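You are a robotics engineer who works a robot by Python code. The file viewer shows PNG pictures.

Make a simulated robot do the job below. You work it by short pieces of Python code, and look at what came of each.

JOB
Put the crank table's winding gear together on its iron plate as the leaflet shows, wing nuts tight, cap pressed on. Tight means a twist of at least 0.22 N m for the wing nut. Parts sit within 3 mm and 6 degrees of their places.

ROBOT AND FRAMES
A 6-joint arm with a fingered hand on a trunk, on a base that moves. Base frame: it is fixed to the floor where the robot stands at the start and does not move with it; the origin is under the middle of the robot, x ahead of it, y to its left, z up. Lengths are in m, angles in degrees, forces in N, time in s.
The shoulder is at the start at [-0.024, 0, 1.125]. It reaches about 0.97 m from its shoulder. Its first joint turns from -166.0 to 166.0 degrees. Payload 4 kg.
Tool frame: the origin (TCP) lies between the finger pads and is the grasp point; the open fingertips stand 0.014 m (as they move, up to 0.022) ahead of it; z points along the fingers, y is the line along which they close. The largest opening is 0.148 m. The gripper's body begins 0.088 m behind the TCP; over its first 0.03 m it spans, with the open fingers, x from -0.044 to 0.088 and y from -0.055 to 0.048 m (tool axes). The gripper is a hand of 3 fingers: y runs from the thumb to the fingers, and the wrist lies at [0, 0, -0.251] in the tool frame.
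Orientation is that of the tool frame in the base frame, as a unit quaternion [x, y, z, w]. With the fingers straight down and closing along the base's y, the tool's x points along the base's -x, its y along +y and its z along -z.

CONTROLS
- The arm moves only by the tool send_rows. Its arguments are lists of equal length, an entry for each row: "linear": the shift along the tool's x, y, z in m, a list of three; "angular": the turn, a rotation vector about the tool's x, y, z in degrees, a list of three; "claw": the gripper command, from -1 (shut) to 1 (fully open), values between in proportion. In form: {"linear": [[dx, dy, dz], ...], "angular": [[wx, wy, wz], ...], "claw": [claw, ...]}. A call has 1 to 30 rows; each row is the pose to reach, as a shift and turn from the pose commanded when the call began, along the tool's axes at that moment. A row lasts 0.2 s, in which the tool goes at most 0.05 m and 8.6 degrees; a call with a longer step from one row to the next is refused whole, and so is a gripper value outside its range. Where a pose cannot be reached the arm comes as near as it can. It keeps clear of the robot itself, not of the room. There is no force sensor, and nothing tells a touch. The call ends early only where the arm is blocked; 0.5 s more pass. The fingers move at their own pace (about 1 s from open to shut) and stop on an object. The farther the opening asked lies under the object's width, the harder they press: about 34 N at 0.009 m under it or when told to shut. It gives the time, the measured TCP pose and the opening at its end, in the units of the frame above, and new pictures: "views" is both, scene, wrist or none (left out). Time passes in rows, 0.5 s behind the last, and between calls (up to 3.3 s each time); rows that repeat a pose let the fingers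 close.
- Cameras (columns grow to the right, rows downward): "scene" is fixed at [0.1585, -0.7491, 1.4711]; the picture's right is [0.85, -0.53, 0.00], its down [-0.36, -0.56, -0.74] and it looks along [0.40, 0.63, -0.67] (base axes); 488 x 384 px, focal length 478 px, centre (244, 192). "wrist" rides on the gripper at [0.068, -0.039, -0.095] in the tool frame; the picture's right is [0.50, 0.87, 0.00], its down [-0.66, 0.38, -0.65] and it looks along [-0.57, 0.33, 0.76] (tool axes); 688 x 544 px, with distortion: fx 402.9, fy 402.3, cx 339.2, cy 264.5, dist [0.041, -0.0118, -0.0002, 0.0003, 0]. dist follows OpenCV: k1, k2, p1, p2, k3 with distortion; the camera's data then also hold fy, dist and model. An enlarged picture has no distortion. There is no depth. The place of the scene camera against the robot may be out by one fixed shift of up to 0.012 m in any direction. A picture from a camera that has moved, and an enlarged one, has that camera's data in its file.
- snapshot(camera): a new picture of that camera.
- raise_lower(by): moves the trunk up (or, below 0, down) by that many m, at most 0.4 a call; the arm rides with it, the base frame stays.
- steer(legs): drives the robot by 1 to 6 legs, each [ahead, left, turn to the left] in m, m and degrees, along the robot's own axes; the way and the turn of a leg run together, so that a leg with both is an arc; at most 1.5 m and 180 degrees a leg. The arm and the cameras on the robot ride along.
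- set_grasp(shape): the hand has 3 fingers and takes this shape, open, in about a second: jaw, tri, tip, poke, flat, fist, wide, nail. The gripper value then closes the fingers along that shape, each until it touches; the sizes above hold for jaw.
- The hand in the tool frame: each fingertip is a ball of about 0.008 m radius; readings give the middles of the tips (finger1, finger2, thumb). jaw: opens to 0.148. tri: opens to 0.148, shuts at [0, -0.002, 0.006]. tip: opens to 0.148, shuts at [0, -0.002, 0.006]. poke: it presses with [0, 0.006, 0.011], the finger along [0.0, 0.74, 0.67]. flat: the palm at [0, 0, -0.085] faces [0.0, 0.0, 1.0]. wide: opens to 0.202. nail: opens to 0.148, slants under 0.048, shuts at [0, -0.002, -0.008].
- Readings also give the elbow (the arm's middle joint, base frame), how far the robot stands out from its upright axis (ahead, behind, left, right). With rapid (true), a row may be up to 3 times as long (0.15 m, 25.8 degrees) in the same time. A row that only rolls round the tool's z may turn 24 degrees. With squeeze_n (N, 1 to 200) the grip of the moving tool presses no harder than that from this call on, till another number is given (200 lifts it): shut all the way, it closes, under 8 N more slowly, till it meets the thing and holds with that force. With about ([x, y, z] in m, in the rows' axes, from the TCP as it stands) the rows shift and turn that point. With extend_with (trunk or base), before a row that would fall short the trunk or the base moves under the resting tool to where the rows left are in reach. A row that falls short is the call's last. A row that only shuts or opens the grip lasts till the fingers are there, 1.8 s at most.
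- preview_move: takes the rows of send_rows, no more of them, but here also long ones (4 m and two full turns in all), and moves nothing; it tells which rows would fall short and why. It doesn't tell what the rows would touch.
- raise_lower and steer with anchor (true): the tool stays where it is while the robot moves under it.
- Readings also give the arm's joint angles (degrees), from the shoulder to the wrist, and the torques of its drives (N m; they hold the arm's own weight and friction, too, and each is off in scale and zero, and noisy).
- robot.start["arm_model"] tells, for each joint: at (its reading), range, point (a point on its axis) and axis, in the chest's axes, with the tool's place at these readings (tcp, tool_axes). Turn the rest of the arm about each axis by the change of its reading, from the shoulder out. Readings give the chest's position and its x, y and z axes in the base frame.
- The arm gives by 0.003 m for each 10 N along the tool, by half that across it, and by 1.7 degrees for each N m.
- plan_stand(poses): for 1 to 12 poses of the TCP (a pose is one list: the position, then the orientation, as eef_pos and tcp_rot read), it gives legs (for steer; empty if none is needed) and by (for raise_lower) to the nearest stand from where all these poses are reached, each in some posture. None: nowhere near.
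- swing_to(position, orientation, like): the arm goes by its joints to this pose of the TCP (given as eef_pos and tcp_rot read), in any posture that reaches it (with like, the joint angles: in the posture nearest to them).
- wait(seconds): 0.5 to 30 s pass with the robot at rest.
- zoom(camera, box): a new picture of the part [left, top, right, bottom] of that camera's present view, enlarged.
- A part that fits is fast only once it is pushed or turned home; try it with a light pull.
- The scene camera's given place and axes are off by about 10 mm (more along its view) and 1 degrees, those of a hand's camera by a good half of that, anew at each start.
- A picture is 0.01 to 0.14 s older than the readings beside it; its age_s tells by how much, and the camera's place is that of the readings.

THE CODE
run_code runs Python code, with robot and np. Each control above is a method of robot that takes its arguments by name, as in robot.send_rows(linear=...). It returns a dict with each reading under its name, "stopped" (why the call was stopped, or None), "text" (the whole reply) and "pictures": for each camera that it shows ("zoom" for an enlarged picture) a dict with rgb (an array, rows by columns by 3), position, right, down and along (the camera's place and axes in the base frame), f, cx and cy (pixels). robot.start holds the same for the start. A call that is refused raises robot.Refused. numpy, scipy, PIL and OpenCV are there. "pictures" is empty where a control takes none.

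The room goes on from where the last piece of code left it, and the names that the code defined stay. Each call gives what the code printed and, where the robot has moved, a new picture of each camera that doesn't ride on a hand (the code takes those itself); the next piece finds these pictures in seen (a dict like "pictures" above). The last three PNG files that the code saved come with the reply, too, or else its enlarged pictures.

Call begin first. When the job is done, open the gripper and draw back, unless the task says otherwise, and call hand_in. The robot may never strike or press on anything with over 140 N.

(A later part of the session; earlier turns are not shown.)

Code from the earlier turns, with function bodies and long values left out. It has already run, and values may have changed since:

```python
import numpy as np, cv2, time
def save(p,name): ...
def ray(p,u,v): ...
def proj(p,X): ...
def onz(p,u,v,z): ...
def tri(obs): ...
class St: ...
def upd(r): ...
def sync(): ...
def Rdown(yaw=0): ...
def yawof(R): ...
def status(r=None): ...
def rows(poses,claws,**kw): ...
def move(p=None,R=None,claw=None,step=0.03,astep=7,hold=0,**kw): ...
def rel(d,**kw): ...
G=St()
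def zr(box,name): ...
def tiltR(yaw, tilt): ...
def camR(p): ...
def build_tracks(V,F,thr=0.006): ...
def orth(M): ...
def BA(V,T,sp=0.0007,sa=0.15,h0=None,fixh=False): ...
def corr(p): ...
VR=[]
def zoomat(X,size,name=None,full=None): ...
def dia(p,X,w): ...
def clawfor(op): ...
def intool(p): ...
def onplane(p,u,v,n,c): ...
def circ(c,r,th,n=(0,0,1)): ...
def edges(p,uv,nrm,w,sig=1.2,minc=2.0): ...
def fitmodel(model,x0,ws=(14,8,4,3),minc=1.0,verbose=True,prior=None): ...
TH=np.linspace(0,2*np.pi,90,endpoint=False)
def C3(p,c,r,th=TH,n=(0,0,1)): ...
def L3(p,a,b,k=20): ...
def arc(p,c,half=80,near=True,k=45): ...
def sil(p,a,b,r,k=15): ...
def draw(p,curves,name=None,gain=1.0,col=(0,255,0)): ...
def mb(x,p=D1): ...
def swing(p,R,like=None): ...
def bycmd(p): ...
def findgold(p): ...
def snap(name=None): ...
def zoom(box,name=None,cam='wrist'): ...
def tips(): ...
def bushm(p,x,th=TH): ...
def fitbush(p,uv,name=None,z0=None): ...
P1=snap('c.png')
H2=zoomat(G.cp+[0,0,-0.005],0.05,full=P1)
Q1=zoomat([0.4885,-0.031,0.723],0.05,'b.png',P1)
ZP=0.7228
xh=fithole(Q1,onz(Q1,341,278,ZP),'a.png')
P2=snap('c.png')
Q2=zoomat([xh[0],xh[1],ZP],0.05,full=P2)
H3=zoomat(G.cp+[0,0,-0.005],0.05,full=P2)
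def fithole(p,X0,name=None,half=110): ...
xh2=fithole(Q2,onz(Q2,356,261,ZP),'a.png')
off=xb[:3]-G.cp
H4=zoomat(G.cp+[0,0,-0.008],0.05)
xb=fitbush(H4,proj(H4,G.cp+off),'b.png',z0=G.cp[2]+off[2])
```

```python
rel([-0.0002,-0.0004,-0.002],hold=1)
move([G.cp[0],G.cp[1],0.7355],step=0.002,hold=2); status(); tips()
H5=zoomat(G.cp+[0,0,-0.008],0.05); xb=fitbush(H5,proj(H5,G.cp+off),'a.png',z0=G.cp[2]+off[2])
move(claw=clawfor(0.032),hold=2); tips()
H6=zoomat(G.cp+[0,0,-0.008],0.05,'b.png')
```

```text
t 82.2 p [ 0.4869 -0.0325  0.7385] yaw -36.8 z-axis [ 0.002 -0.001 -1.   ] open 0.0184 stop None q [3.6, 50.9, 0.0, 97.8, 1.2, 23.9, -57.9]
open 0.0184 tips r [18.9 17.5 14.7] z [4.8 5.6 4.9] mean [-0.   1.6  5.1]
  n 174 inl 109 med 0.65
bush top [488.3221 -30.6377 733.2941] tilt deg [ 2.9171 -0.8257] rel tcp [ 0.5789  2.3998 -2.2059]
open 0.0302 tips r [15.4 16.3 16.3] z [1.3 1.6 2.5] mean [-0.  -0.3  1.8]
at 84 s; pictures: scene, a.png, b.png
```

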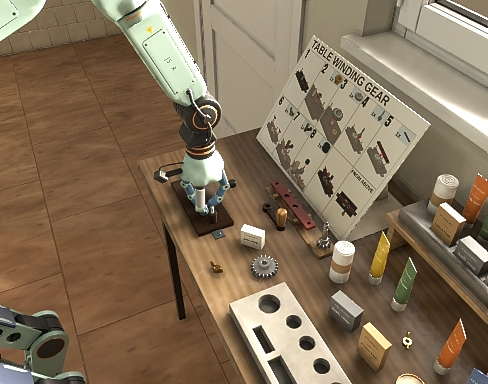

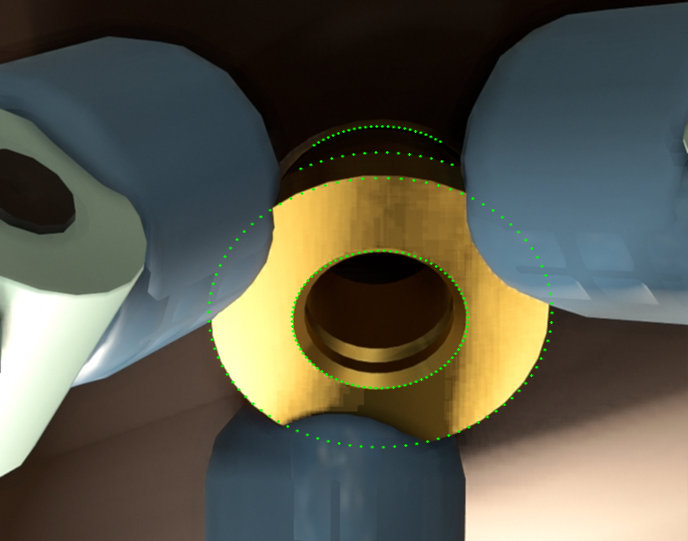

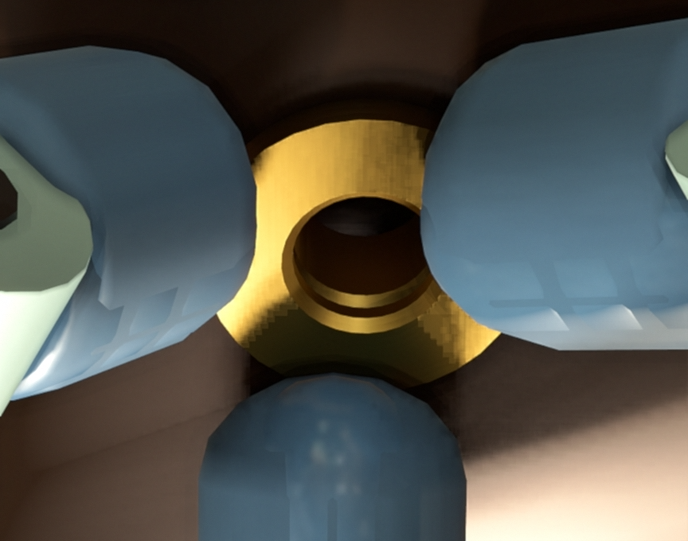

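```python
status()
move([G.cp[0],G.cp[1],0.75],step=0.005,hold=1); tips()
move([0.4885,-0.031,0.79],claw=clawfor(0.06),step=0.012,hold=2); tips()
P3=snap('c.png'); Q3=zoomat([0.4885,-0.031,0.726],0.05,full=P3)
X0=onz(Q3,*findgold(Q3),0.726)
f=lambda x:bushm(Q3,[*x,0,0])[:3]
x=fitmodel(f,X0); print(x*1000); draw(Q3,f(x),'a.png')
zoom([185,180,240,225],'b.png',cam='scene');
```

```text
t 83.9 p [ 0.4874 -0.0328  0.7364] yaw -36.7 z-axis [ 0.002 -0.001 -1.   ] open 0.0302 stop None q [3.6, 51.1, 0.0, 97.7, 1.4, 23.6, -58.1]
open 0.0326 tips r [24.1 23.6 23.1] z [5.6 5.4 6.8] mean [0.2 0.3 5.9]
open 0.0597 tips r [38.3 38.6 38.3] z [5.9 6.  5.7] mean [-0.2  0.   5.9]
  n 190 inl 186 med 0.35
[488.8228 -31.94   725.7978]
at 87 s; pictures: scene, c.png, a.png, b.png
```

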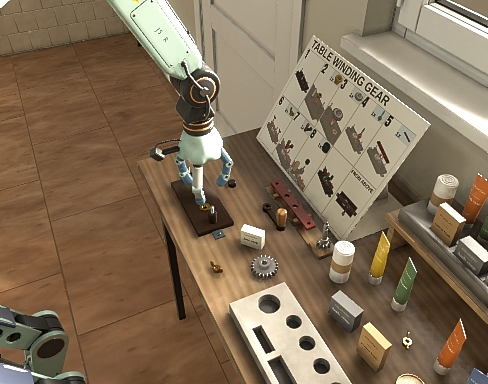

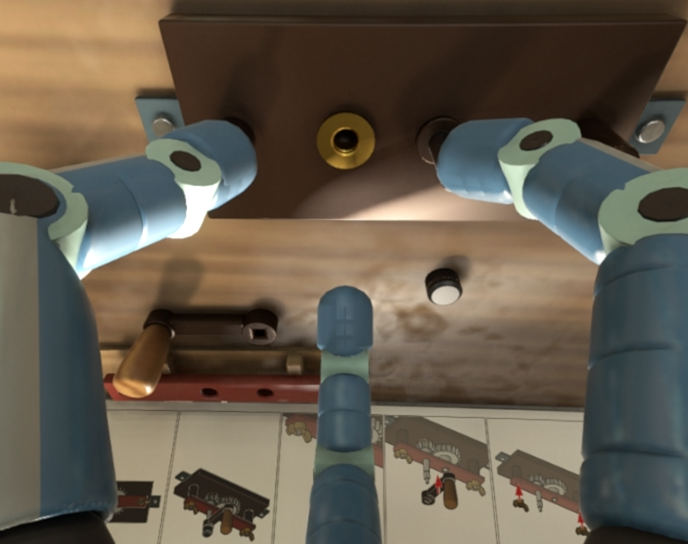

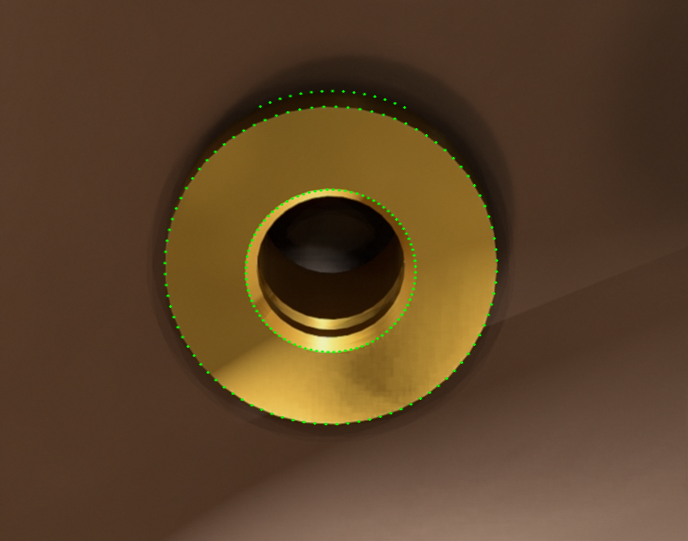

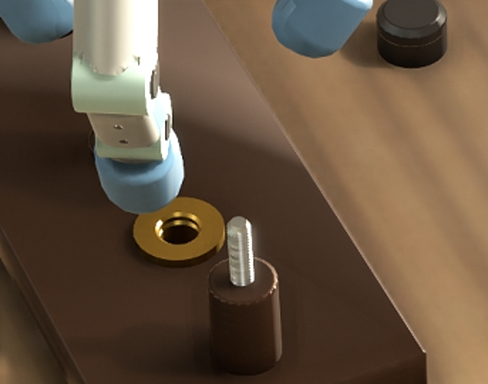

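```python
def info(): 
    t=np.array(G.last['fingertips']); print('cmd z %.4f'%G.cp[2],'dev',((G.p-G.cp)*1000).round(1),'dyaw %.2f'%(yawof(G.R)-yawof(G.cR)),'tq',G.last['joint torques'],'tip r',(np.hypot(t[:,0],t[:,1])*1000).round(1),'z',(t[:,2]*1000).round(1))
move([0.4889,-0.0312,0.79],claw=clawfor(0.003),hold=3)
move([0.4889,-0.0312,0.746],step=0.012,hold=1); info()
for z in [0.743,0.741,0.739,0.737,0.735]:
    move([0.4889,-0.0312,z],hold=1); info()
snap('b.png')
move([0.4889,-0.0312,0.80],step=0.012); move(claw=clawfor(0.09),hold=3)
P3=snap(); Q3=zoomat([0.4885,-0.031,0.726],0.05,full=P3)
f=lambda x:bushm(Q3,[*x,0,0])[:3]
x=fitmodel(f,onz(Q3,*findgold(Q3),0.726)); print(x*1000); draw(Q3,f(x),'a.png');
```

```text
cmd z 0.7460 dev [ 1.8 -0.1 -0.5] dyaw -0.03 tq [1.07, -24.91, -0.07, -3.08, 0.02, -0.04, -0.05] tip r [ 9.9 10.8  9.4] z [5.7 5.6 5.5]
cmd z 0.7430 dev [-0.1 -0.6  1.4] dyaw -0.03 tq [1.29, -24.4, 0.26, -3.23, 0.07, -0.07, -0.15] tip r [ 9.9 10.8  9.4] z [5.7 5.6 5.5]
cmd z 0.7410 dev [ 0.  -0.2 -0.7] dyaw 0.08 tq [1.34, -22.66, 0.15, -2.74, 0.08, -0.02, -0.12] tip r [ 9.9 10.8  9.4] z [5.7 5.6 5.5]
cmd z 0.7390 dev [ 0.1 -0.7  1.1] dyaw -0.03 tq [0.57, -20.49, -0.1, -1.9, 0.11, -0.1, -0.07] tip r [9.9 9.7 9.6] z [5.7 6.1 5.4]
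cmd z 0.7370 dev [ 0.1 -0.7  3.1] dyaw -0.03 tq [1.04, -17.7, 0.1, -1.53, 0.17, -0.33, -0.19] tip r [9.9 9.7 9.6] z [5.7 6.1 5.4]
cmd z 0.7350 dev [ 0.3 -0.4  5.1] dyaw 0.08 tq [1.21, -15.02, 0.25, -1.26, 0.06, -0.49, -0.15] tip r [8.3 9.  9.6] z [6.  6.1 5.4]
  n 192 inl 190 med 0.39
[489.2581 -30.911  726.0235]
at 98 s; pictures: scene, b.png, a.png
```

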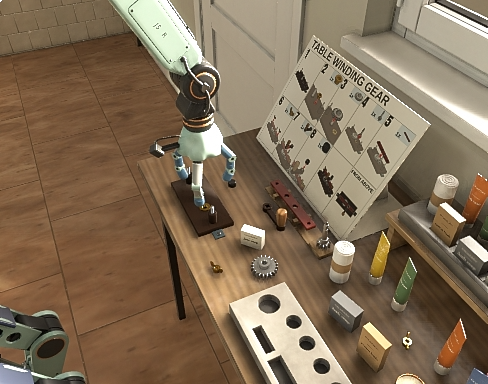

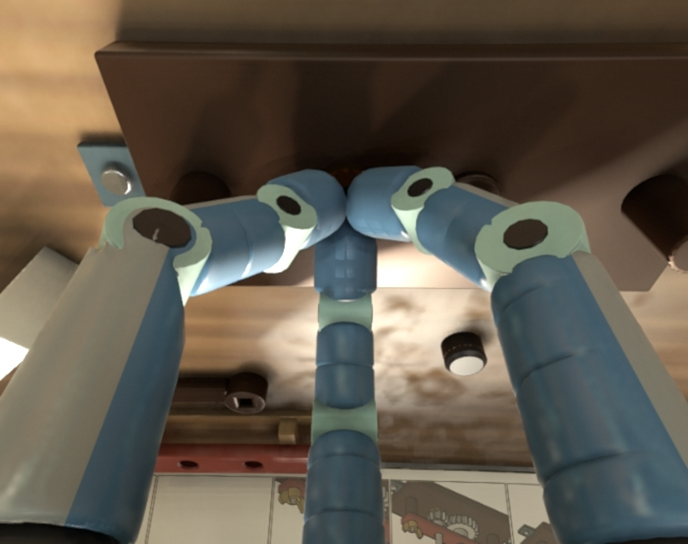

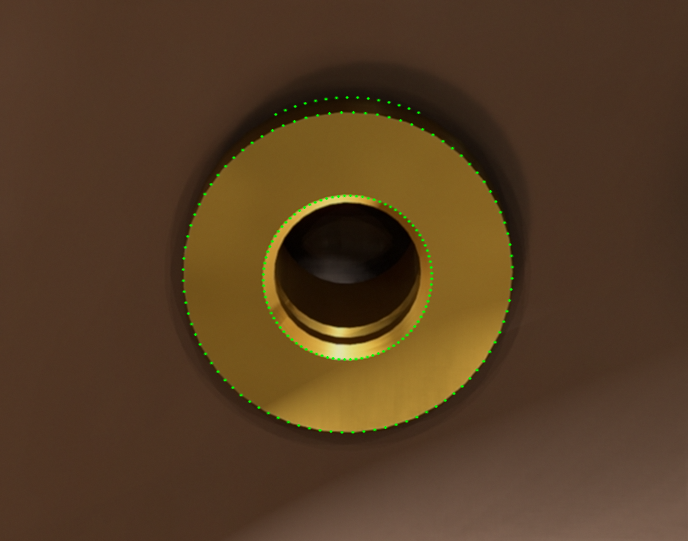

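```python
move([0.49,-0.03,0.85],claw=1); move([0.44,-0.2386,0.83],Rdown(-36.8),hold=2); status()
GA=snap('c.png'); GA1=zoomat([0.508,-0.2386,0.724],0.085,'a.png',GA); NA1=zoomat([0.4273,-0.191,0.72],0.06,None,GA)
move([0.54,-0.2386,0.84],tiltR(-36.8,8),hold=2); GB=snap(); GB1=zoomat([0.508,-0.2386,0.724],0.085,'b.png',GB)
```

```text
t 100.7 p [ 0.4386 -0.2398  0.8295] yaw -36.8 z-axis [ 0.001  0.002 -1.   ] open 0.1471 stop None q [27.2, 40.9, 0.0, 99.6, 6.6, 33.0, -85.8]
at 102 s; pictures: scene, c.png, a.png, b.png
```

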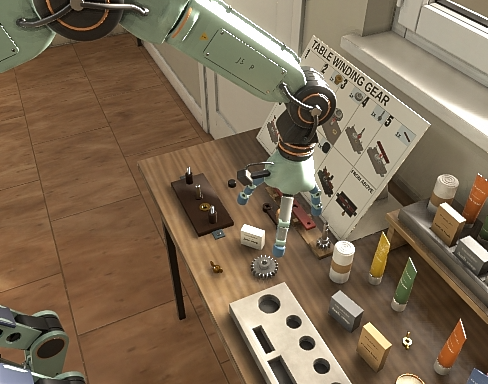

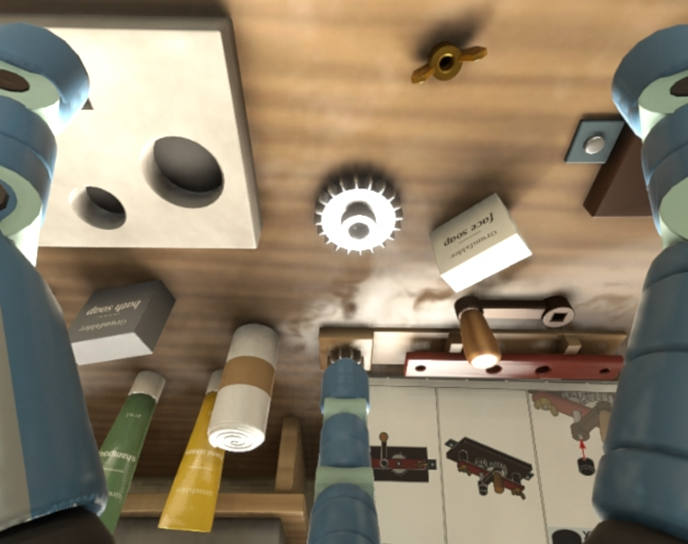

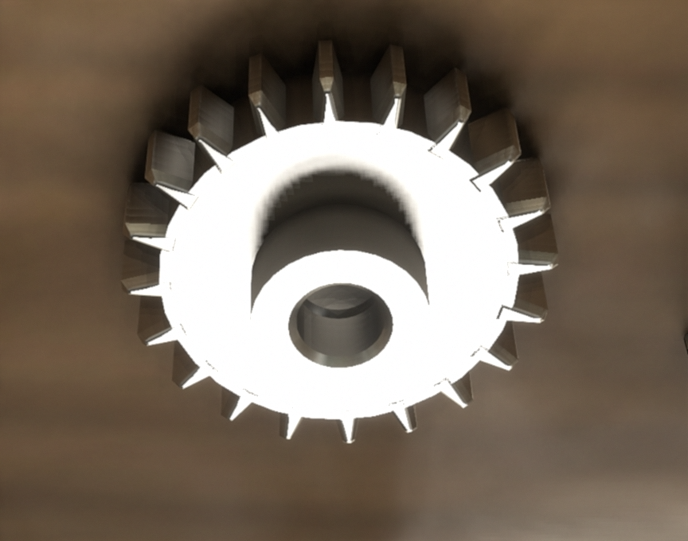

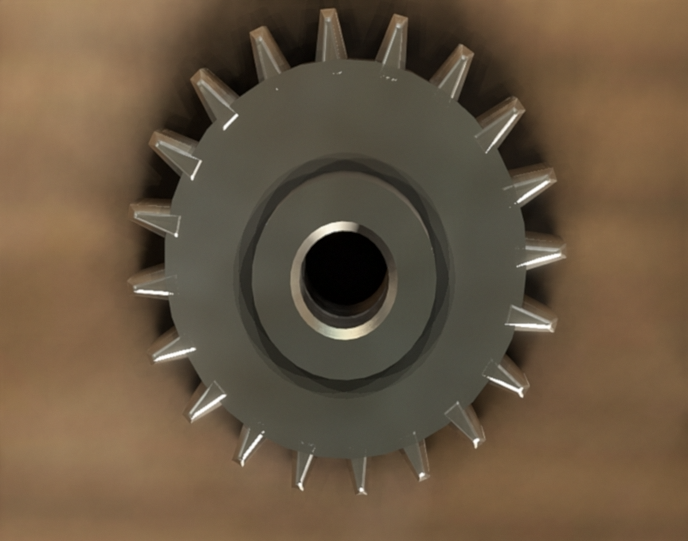

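```python
print(tri([(GA1,341,325),(GB1,344,280)]))
def gm(x):
    out=[]
    for p,dx,dy in [(GA1,0,0),(GB1,0,x[7])]:
        c=np.array([x[0]+dx,x[1]+dy,x[2]]); 
        out+=[C3(p,c,x[3]),C3(p,c,x[4],TH if p is GB1 else arc(p,c,70)),C3(p,[c[0],c[1],x[5]],x[6])]
    return out
X0=tri([(GA1,341,325),(GB1,344,280)])[0]
x=fitmodel(gm,[*X0,0.0062,0.0105,X0[2]-0.012,0.022,0],ws=(14,10,6,4,3)); print(x*1000)
save(np.hstack([draw(GA1,gm(x)),draw(GB1,gm(x))]),'a.png'); xg=x
print(onz(GA1,325,41,0.711),onz(GA1,327,92,x[5]))
move([0.56,-0.24,0.86],Rdown(-36.8),hold=2); SA=snap(); SA1=zoomat([0.653,-0.255,0.75],0.11,'b.png',SA)
```

```text
(array([ 0.5104, -0.2391,  0.7322]), array([0.0004, 0.0004]))
  n 459 inl 427 med 0.27
[ 510.5726 -239.6318  732.0275    6.3521   10.9718  722.0853   22.4299    0.776 ]
[ 0.4836 -0.2386  0.711 ] [ 0.4843 -0.2386  0.7221]
at 103 s; pictures: scene, a.png, b.png
```

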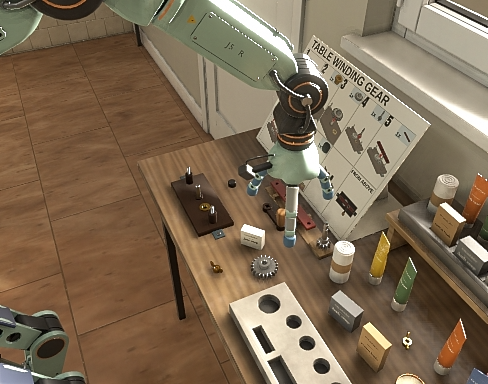

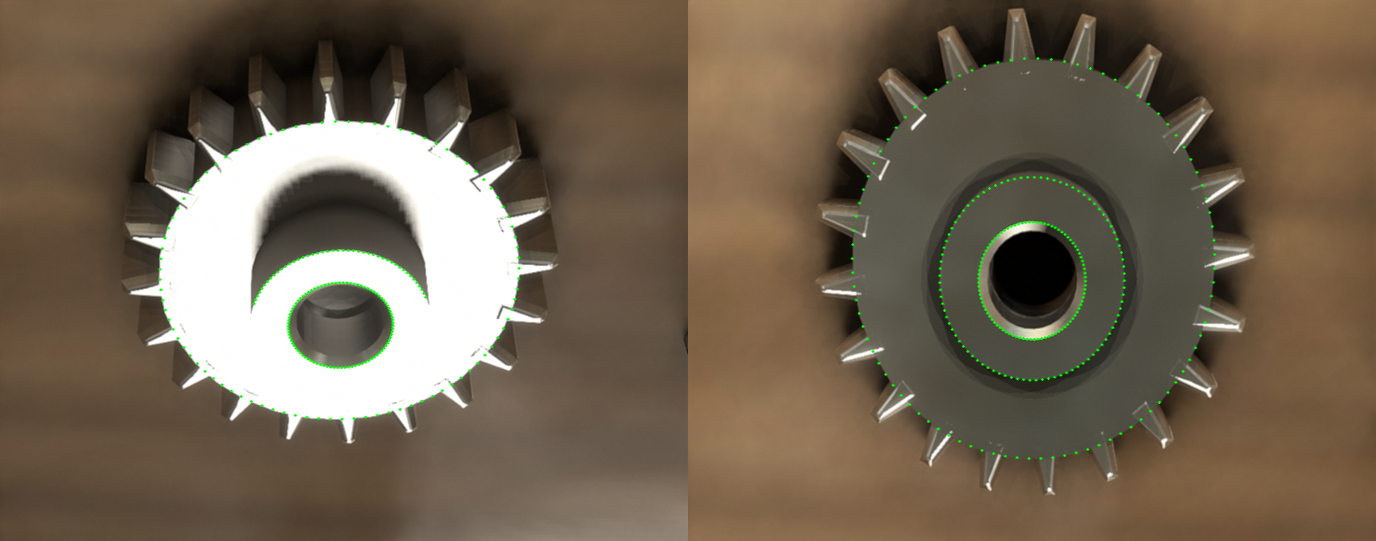

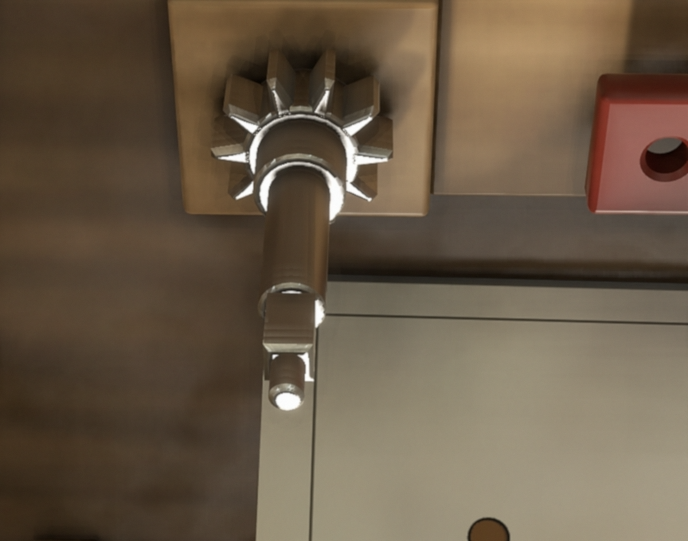

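```python
print('soap bottom',onz(GA,431,233,0.710),onz(GA,496,194,0.710))
for z in (0.745,0.75,0.755): print(z,onz(GA,442,275,z),onz(GA,456,291,z),onz(GA,517,234,z),onz(GA,531,254,z))
move([0.5106,-0.2393,0.80],Rdown(-36.8),claw=clawfor(0.036),hold=2)
move([0.5106,-0.2393,0.765],step=0.012,hold=2)
def gearm(p,x,full=False):
    n=np.array([x[3],x[4],1.0]); n/=np.linalg.norm(n); c=np.array(x[:3])
    return [C3(p,c,0.00635,TH,n),C3(p,c,0.011,TH,n),C3(p,c-n*0.010,0.02243,TH,n)]
GC=snap('b.png'); GC1=zoomat([0.5106,-0.2393,0.727],0.075,None,GC)
f=lambda x:gearm(GC1,[x[0],x[1],0.732,0,0]); x=fitmodel(f,[0.5106,-0.2393],ws=(14,8,4,3)); print(x); draw(GC1,f(x),'a.png');
```

```text
soap bottom [ 0.5335 -0.1934  0.71  ] [ 0.5082 -0.1554  0.71  ]
0.745 [ 0.5393 -0.1921  0.745 ] [ 0.5538 -0.1829  0.745 ] [ 0.5128 -0.1531  0.745 ] [ 0.5281 -0.143   0.745 ]
0.75 [ 0.5346 -0.1932  0.75  ] [ 0.5487 -0.1843  0.75  ] [ 0.5088 -0.1553  0.75  ] [ 0.5238 -0.1455  0.75  ]
0.755 [ 0.5299 -0.1943  0.755 ] [ 0.5436 -0.1856  0.755 ] [ 0.5049 -0.1574  0.755 ] [ 0.5194 -0.1479  0.755 ]
  n 218 inl 195 med 0.30
[ 0.5091 -0.2389]
at 106 s; pictures: scene, b.png, a.png
```

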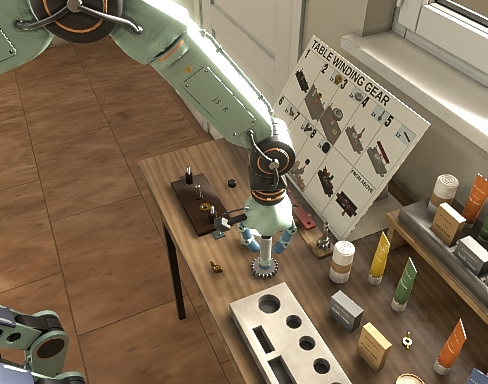

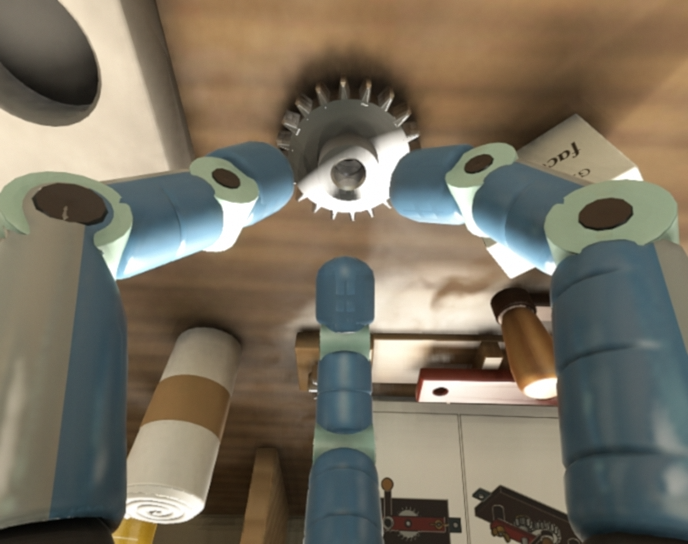

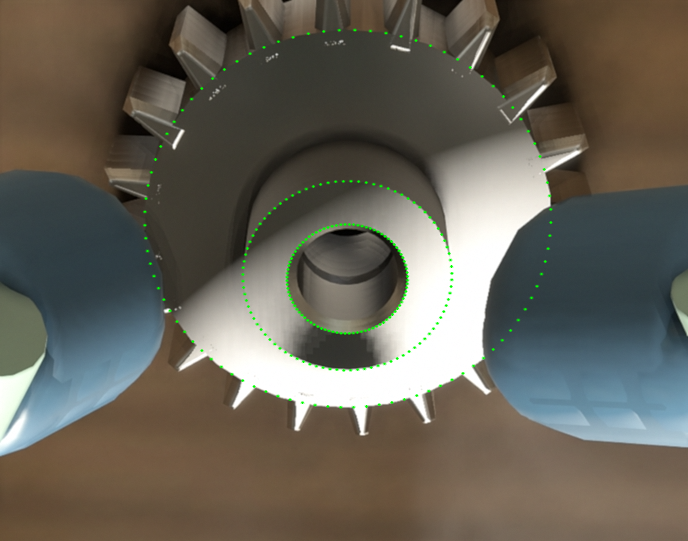

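```python
f=lambda x:gearm(GC1,[*x,0,0]); x=fitmodel(f,[0.5091,-0.2389,0.732],ws=(4,3)); print(x*1000)
move([0.5093,-0.2390,0.745],step=0.007,hold=1); info()
move([0.5093,-0.2390,0.7385],step=0.003,hold=2); info()
move(claw=-1,squeeze_n=15,hold=3); info(); tips()
def fitgear(name=None,off=(0,0,-0.0065)):
    p=zoomat(G.cp+[0,0,-0.012],0.075)
    f=lambda x:gearm(p,x)
    x=fitmodel(f,[*(G.cp+off),0,0],ws=(20,14,8,4,3)); print('gear',x[:3]*1000,'tilt',np.degrees(x[3:]),'rel',(x[:3]-G.cp)*1000)
    if name: draw(p,f(x),name)
    return x,p
x,p=fitgear('a.png')
rel([0,0,0.012],step=0.004,hold=2); info()
x,p=fitgear('b.png')
```

```text
n 217 inl 201 med 0.29
[ 509.1781 -238.9401  731.8744]
cmd z 0.7450 dev [-1.   0.  -0.4] dyaw -0.03 tq [2.02, -26.44, 0.08, -4.56, 0.12, -0.07, -0.13] tip r [25.2 26.  26.1] z [6.5 5.7 5.7]
cmd z 0.7385 dev [0.5 0.1 0.2] dyaw -0.03 tq [1.91, -26.86, -0.16, -4.06, 0.06, -0.03, -0.09] tip r [25.2 26.  26.1] z [6.5 5.7 5.7]
cmd z 0.7385 dev [0.4 0.3 0.1] dyaw -0.03 tq [2.33, -26.9, 0.01, -4.52, 0.0, -0.05, -0.11] tip r [16.9 16.4 15.8] z [6.4 5.7 6.1]
open 0.016 tips r [16.9 16.4 15.8] z [6.4 5.7 6.1] mean [-0.1  0.7  6.1]
  n 179 inl 157 med 0.21
gear [ 509.0135 -239.5181  731.557 ] tilt [-0.2217 -0.0509] rel [-0.2865 -0.5181 -6.943 ]
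cmd z 0.7505 dev [ 0.3  0.4 -0.2] dyaw -0.03 tq [2.19, -26.03, 0.19, -4.55, 0.04, 0.02, -0.13] tip r [7.9 7.9 7.1] z [6.7 6.3 6.6]
  n 84 inl 38 med 1.29
gear [ 506.9766 -238.3973  745.455 ] tilt [-4.1663  1.029 ] rel [-2.3234  0.6027 -5.045 ]
at 111 s; pictures: scene, a.png, b.png
```

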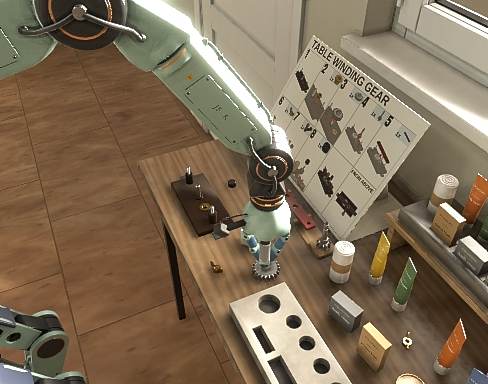

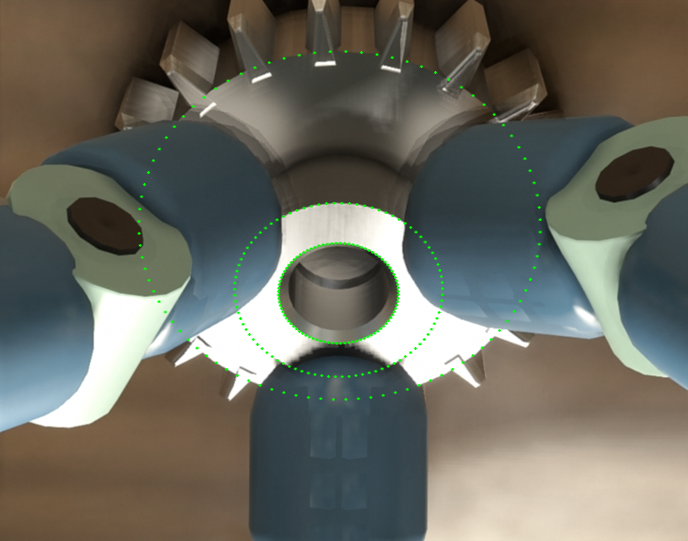

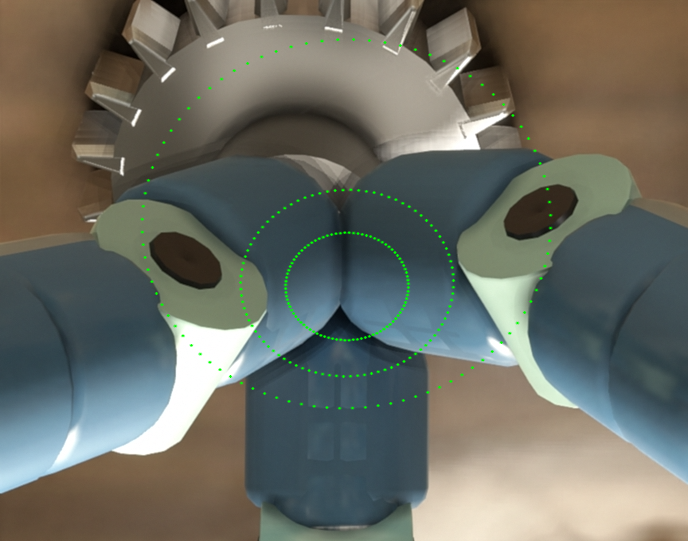

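```python
move([0.5093,-0.2390,0.775],step=0.01); move(claw=clawfor(0.068),hold=3); tips()
print('block corners',tri([(GA,258,247),(VR[4],241,225)]),tri([(GA,222,29),(VR[4],250,63)]))
GC=snap('b.png'); GC1=zoomat([0.509,-0.242,0.727],0.08,'a.png',GC)
```

```text
open 0.0672 tips r [41.  41.8 41.6] z [5.7 5.4 6. ] mean [-0.1  0.3  5.7]
block corners (array([ 0.513 , -0.3005,  0.7363]), array([0.0001, 0.0001])) (array([ 0.3995, -0.2861,  0.7377]), array([0.0001, 0.0001]))
at 113 s; pictures: scene, b.png, a.png
```

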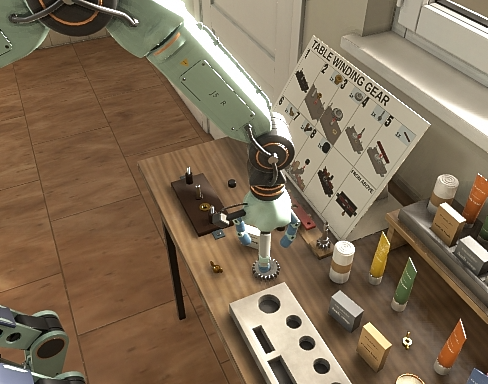

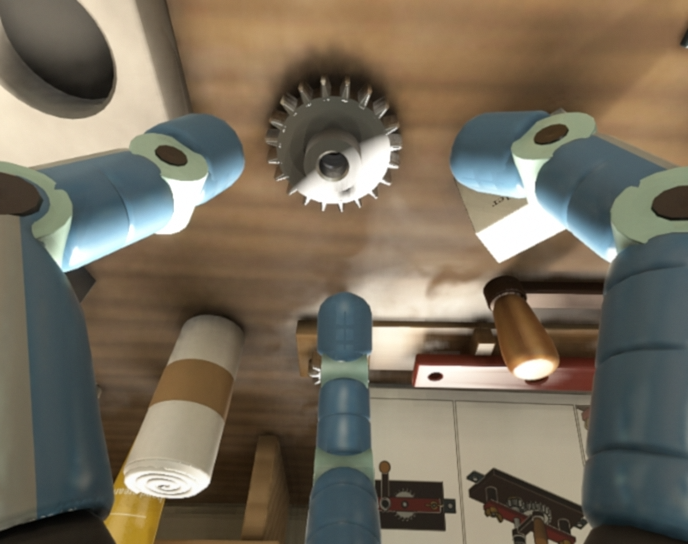

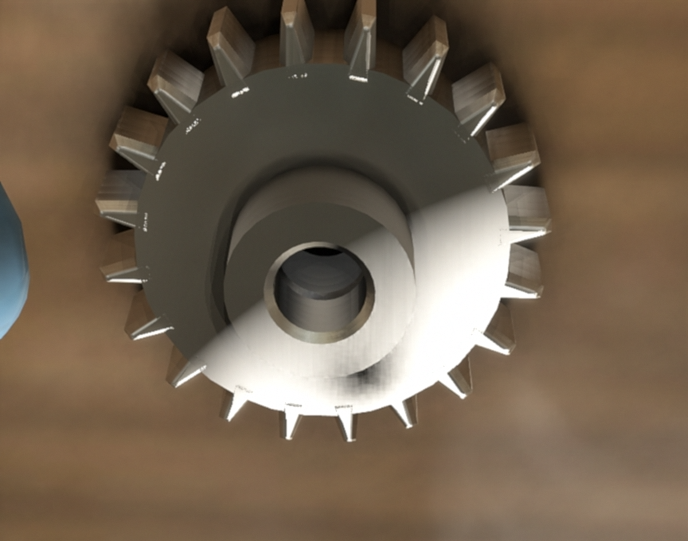

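```python
X0=onz(GC1,320,293,0.732)
f=lambda x:gearm(GC1,[*x,0,0]); x=fitmodel(f,X0,ws=(10,6,4,3)); print(x*1000); gx=x.copy()
move([gx[0],gx[1],0.765],Rdown(-52),hold=1)
move([gx[0],gx[1],0.735],step=0.008,hold=1); info()
for z in (0.729,0.727,0.7255,0.7245):
    move([gx[0],gx[1],z],hold=1); info()
snap('a.png'); zoom([225,225,305,295],'b.png',cam='scene');
```

```text
n 248 inl 232 med 0.29
[ 509.7531 -244.8297  731.1935]
cmd z 0.7350 dev [ 0.8  0.3 -0.5] dyaw -0.10 tq [2.4, -27.11, 0.03, -4.03, 0.09, -0.08, -0.17] tip r [41.  41.8 41.6] z [5.7 5.4 6. ]
cmd z 0.7290 dev [ 0.7 -1.   0.4] dyaw -0.10 tq [2.09, -27.25, 0.02, -4.03, 0.05, -0.08, -0.12] tip r [41.  41.8 41.6] z [5.7 5.4 6. ]
cmd z 0.7270 dev [-0.1 -1.3  0.3] dyaw -0.10 tq [1.98, -26.67, 0.16, -4.43, 0.03, -0.06, -0.15] tip r [41.  41.8 41.6] z [5.7 5.4 6. ]
cmd z 0.7255 dev [-0.1  0.6 -0.3] dyaw -0.10 tq [2.11, -26.33, 0.05, -3.88, 0.1, -0.04, -0.17] tip r [41.  41.8 41.6] z [5.7 5.4 6. ]
cmd z 0.7245 dev [-0.2  0.7  0.5] dyaw -0.10 tq [2.13, -25.15, 0.07, -4.19, 0.09, 0.07, -0.18] tip r [41.  41.8 41.6] z [5.7 5.4 6. ]
at 118 s; pictures: scene, a.png, b.png
```

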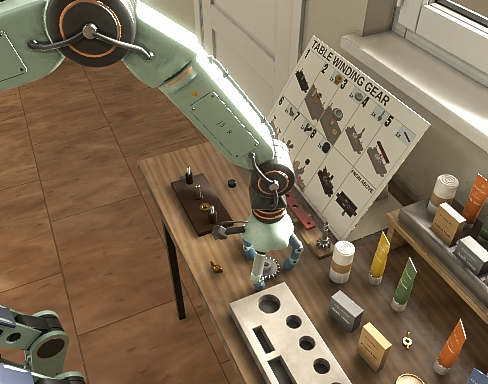

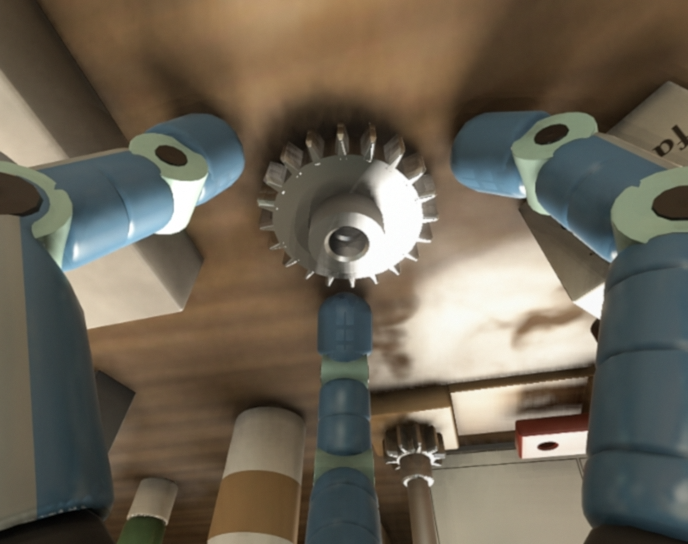

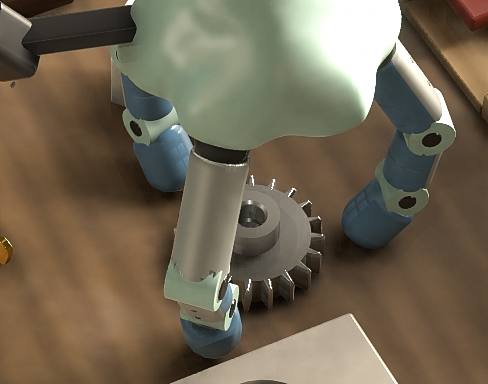

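```python
move([gx[0],gx[1],0.7253],hold=1)
move(claw=-1,squeeze_n=20,hold=3); info(); tips()
def fitgear(name=None,off=(0,0,-0.0065)):
    p=zoomat(G.cp+np.array(off)+[0,0,-0.007],0.085)
    f=lambda x:gearm(p,x)
    x=fitmodel(f,[*(G.cp+off),0,0],ws=(20,14,8,4,3)); print('gear',x[:3]*1000,'tilt',np.degrees(x[3:]),'rel',(x[:3]-G.cp)*1000)
    if name: draw(p,f(x),name)
    return x,p
x,p=fitgear('a.png',(0,0,0.006))
rel([0,0,0.008],step=0.003,hold=2); info()
x,p=fitgear('b.png',(0,0,0.006))
upd(robot.wait(seconds=3)); info(); x,p=fitgear(None,x[:3]-G.cp)
```

```text
cmd z 0.7253 dev [0.1 0.3 0. ] dyaw -0.10 tq [1.95, -27.52, 0.14, -4.93, 0.07, -0.02, -0.08] tip r [33.2 29.  31.3] z [6.9 4.1 6.1]
open 0.0491 tips r [33.2 29.  31.3] z [6.9 4.1 6.1] mean [ 1.  -0.3  5.7]
  n 228 inl 212 med 0.25
gear [ 508.9903 -242.9227  732.2947] tilt [-0.5615  0.6161] rel [-0.7627  1.907   6.9947]
cmd z 0.7333 dev [ 1.2 -0.4  0.6] dyaw -0.10 tq [2.34, -27.57, 0.19, -4.78, 0.04, 0.08, -0.13] tip r [35.2 28.2 29. ] z [5.3 4.6 4.8]
  n 130 inl 65 med 0.99
gear [ 505.1672 -242.2198  748.8958] tilt [ 7.3113 -1.6428] rel [-4.5859  2.6099 15.5958]
cmd z 0.7333 dev [ 1.1 -0.4  0.3] dyaw -0.10 tq [2.34, -28.09, -0.08, -4.72, 0.06, 0.02, -0.11] tip r [34.2 28.7 29. ] z [5.1 4.5 4.8]
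  n 125 inl 69 med 0.87
gear [ 505.6011 -242.6397  748.5017] tilt [ 7.0142 -3.4998] rel [-4.152   2.19   15.2017]
at 124 s; pictures: scene, a.png, b.png
```

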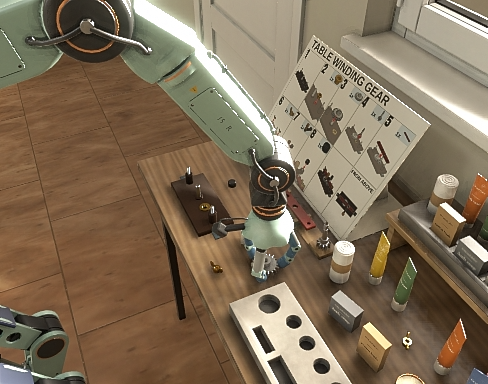

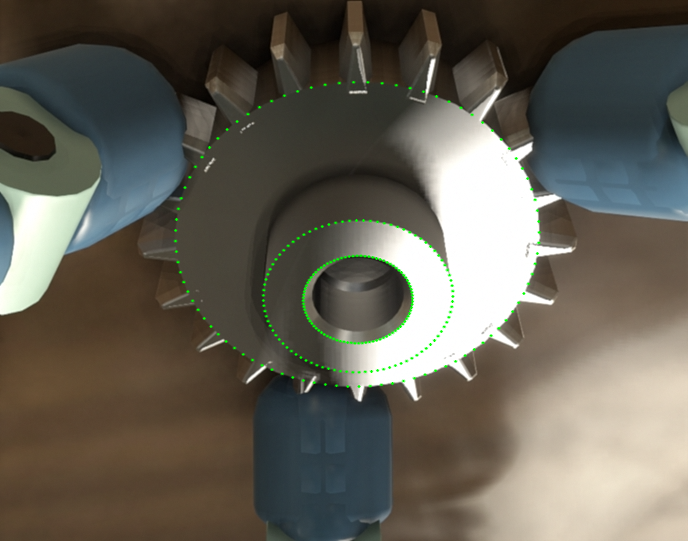

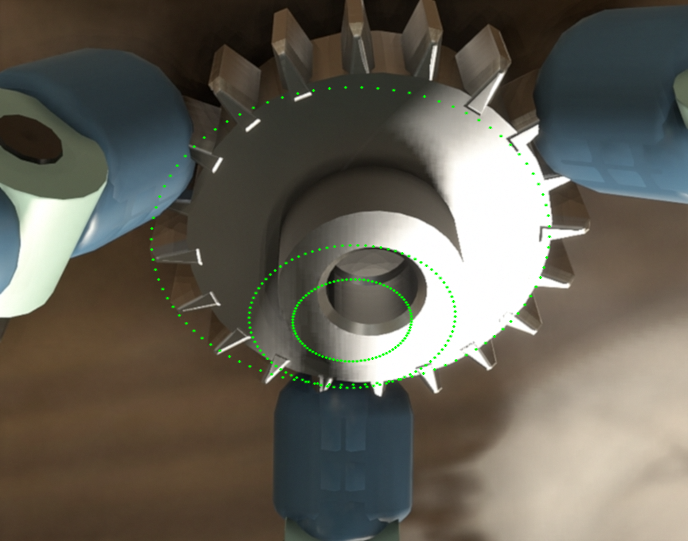

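```python
def score(curves,minc=1.0):
    s=0
    for p,Q,Q2 in curves:
        uv=proj(p,Q); t=proj(p,Q2)-uv; t/=np.linalg.norm(t,axis=1,keepdims=True); n=np.c_[t[:,1],-t[:,0]]
        e,ok=edges(p,uv,n,3,minc=minc); s+=(ok&(np.linalg.norm(e-uv,axis=1)<0.9)).sum()
    return s
rng=np.random.default_rng(0)
def multifit(model,x0,sig,n=25,ws=(12,8,5,3,3),minc=1.0,prior=None):
    best=None
    for i in range(n):
        xi=np.array(x0,float)+(rng.normal(size=len(x0))*sig if i else 0)
        try: x=fitmodel(model,xi,ws=ws,verbose=False,minc=minc,prior=prior)
        except Exception as e: continue
        s=score(model(x),minc)
        if best is None or s>best[0]: best=(s,x)
    print('  score',best[0],'of',sum(len(c[1]) for c in model(best[1])))
    return best[1]
def fitgear(name=None,off=(0,0,0.006),n=15):
    p=zoomat(G.cp+np.array(off)+[0,0,-0.007],0.085)
    f=lambda x:gearm(p,x)
    x=multifit(f,[*(G.cp+off),0,0],[0.0015,0.0015,0.001,0.01,0.01],n=n); print('gear',x[:3]*1000,'tilt',np.degrees(x[3:]),'rel',(x[:3]-G.cp)*1000)
    if name: draw(p,f(x),name)
    return x,p
x,p=fitgear('a.png',(-0.0015,0.004,0.006)); goff=x[:3]-G.cp
```

```text
score 209 of 270
gear [ 509.4363 -241.2827  739.8046] tilt [-0.6122  0.9131] rel [-0.3168  3.547   6.5046]
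at 124 s; pictures: a.png
```

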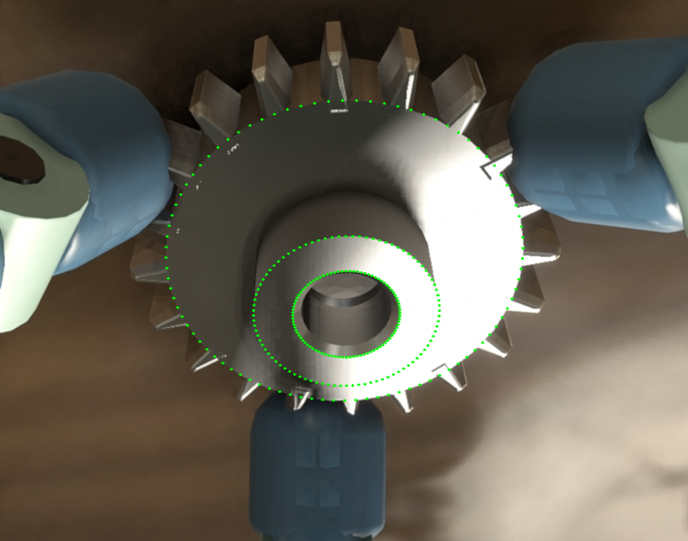

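```python
rel([0,0,0.02],step=0.005,hold=1); info(); x,p=fitgear(None,goff,n=6); goff=x[:3]-G.cp
rel([0,0,0.05],step=0.008,hold=1); info(); x,p=fitgear(None,goff,n=6); goff=x[:3]-G.cp
gofft=G.cR.inv().apply(goff)
if abs(goff[2]-0.0065)<0.002:
    move([0.485,-0.12,0.81],Rdown(-44),step=0.012,astep=2)
    move([0.505,0.004,0.81],Rdown(-36.8),step=0.012,astep=2,hold=2); info()
    x,p=fitgear('a.png',G.cR.apply(gofft),n=8); goff=x[:3]-G.cp
    PA=snap('b.png')
```

```text
cmd z 0.7533 dev [ 0.4 -1.  -1.5] dyaw -0.10 tq [2.0, -27.27, 0.17, -5.18, -0.01, 0.09, -0.11] tip r [34.2 29.  29. ] z [5.1 5.5 4.8]
  score 205 of 270
gear [ 509.7138 -241.159   759.771 ] tilt [-0.1425  0.8763] rel [-0.0393  3.6708  6.471 ]
cmd z 0.8033 dev [0.5 0.4 0.3] dyaw -0.10 tq [2.05, -27.19, -0.13, -5.24, 0.06, 0.06, -0.12] tip r [35.3 29.  29. ] z [5.8 5.5 4.8]
  score 203 of 270
gear [ 509.8057 -241.1959  809.7676] tilt [-0.0653  0.9042] rel [0.0527 3.6338 6.4676]
cmd z 0.8100 dev [0.8 0.4 0.3] dyaw 0.07 tq [1.23, -25.14, -0.01, -4.33, 0.14, -0.01, -0.15] tip r [35.3 29.  29. ] z [5.8 5.5 4.8]
  score 196 of 270
gear [504.5405   7.5768 816.6495] tilt [0.2661 0.5358] rel [-0.4595  3.5768  6.6495]
at 133 s; pictures: scene, a.png, b.png
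```

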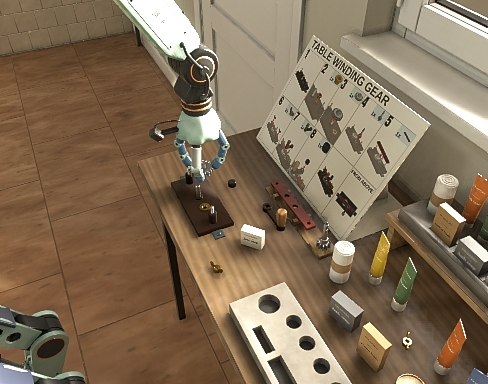

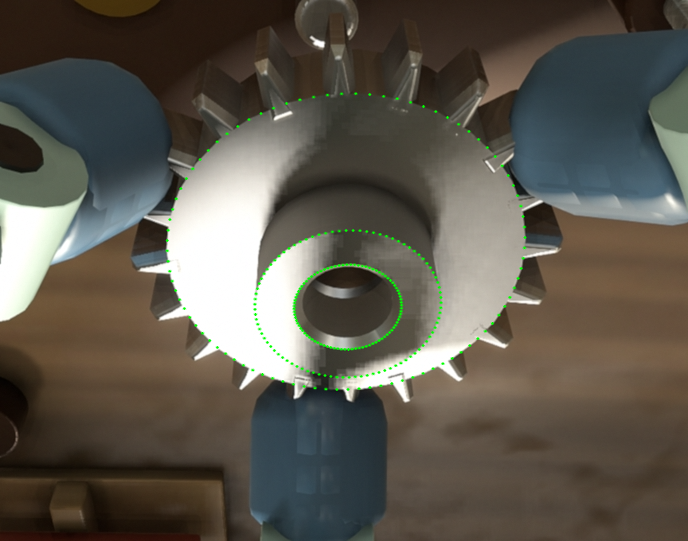

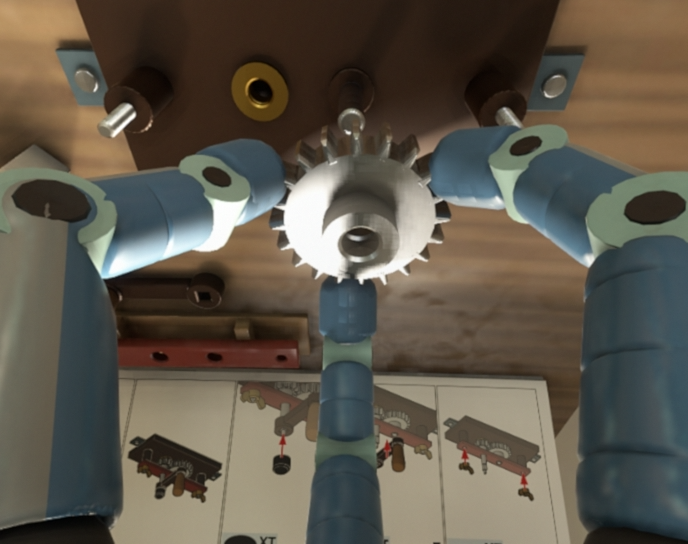

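```python
move([0.512,0.004,0.815],step=0.005,hold=2)
PB=zoomat([0.491,-0.012,0.73],0.085)
def pm(p,x):
    b=np.array([x[0],x[1],0.7258]); c=np.array([x[2],x[3],x[4]])
    return bushm(p,[*b,0,0])[:2]+[C3(p,[x[2],x[3],0.7252],0.010,arc(p,c,130)),C3(p,c,x[5]),C3(p,c-[0,0,0.0015],0.005,arc(p,c,100,near=False))]+sil(p,[x[2],x[3],0.728],[x[2],x[3],0.756],0.005)
x=multifit(lambda x:pm(PB,x),[0.489,-0.031,0.4936,0.007,0.759,0.0035],[0.0005]*5+[0.0001],n=15,minc=0.5); print(x*1000,(x[2:4]-x[:2])*1000); draw(PB,pm(PB,x),'a.png',gain=1.5); xp=x
```

```text
score 309 of 390
[488.1245 -31.8369 492.941    7.2222 756.7219   5.0341] [ 4.8165 39.0591]
at 134 s; pictures: scene, a.png
```

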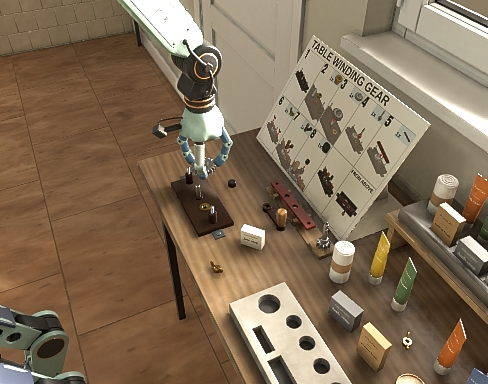

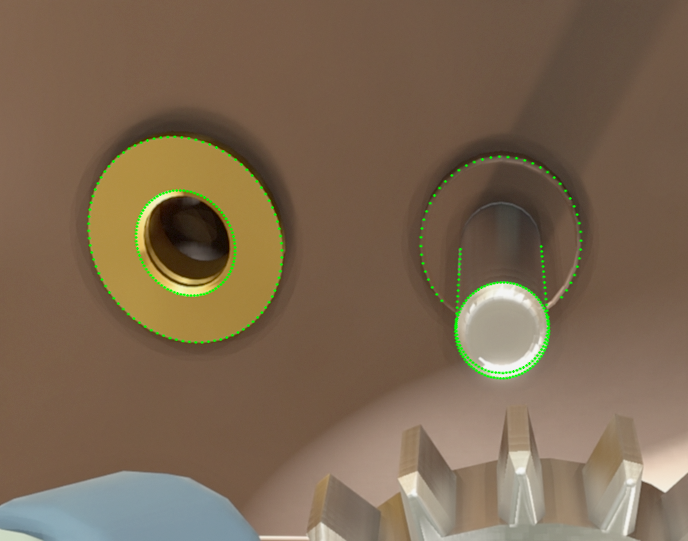

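```python
dpin=np.array([0.0048,0.0389])
def seebush(name=None,c=(0.4887,-0.0313),n=8,z=0.7258):
    p=zoomat([c[0],c[1],z],0.045)
    f=lambda x:bushm(p,[x[0],x[1],z,0,0])[:2]
    x=multifit(f,c,[0.0007]*2,n=n,minc=0.5); print('bush',x*1000)
    if name: draw(p,f(x),name,gain=1.3)
    return x
move([0.4935-goff[0],0.0075-goff[1],0.79],step=0.008,hold=1)
move([0.4935-goff[0],0.0075-goff[1],0.7775],step=0.005,hold=2); info()
b=seebush('b.png'); x,p=fitgear('a.png',goff,n=8); goff=x[:3]-G.cp
bot=x[:2]-x[3:]*0.022; print('err',(b+dpin-bot)*1000); snap('c.png');
```

```text
cmd z 0.7775 dev [ 0.9 -0.  -1. ] dyaw 0.07 tq [1.18, -25.51, 0.17, -3.7, 0.08, 0.1, -0.13] tip r [35.3 29.  29. ] z [5.8 5.5 4.8]
  score 63 of 180
bush [488.7498 -32.0702]
  score 190 of 270
gear [493.4669   7.4768 784.1155] tilt [0.1545 0.3823] rel [-0.4926  3.5536  6.6155]
err [ 0.1422 -0.5003]
at 137 s; pictures: scene, b.png, a.png, c.png
```

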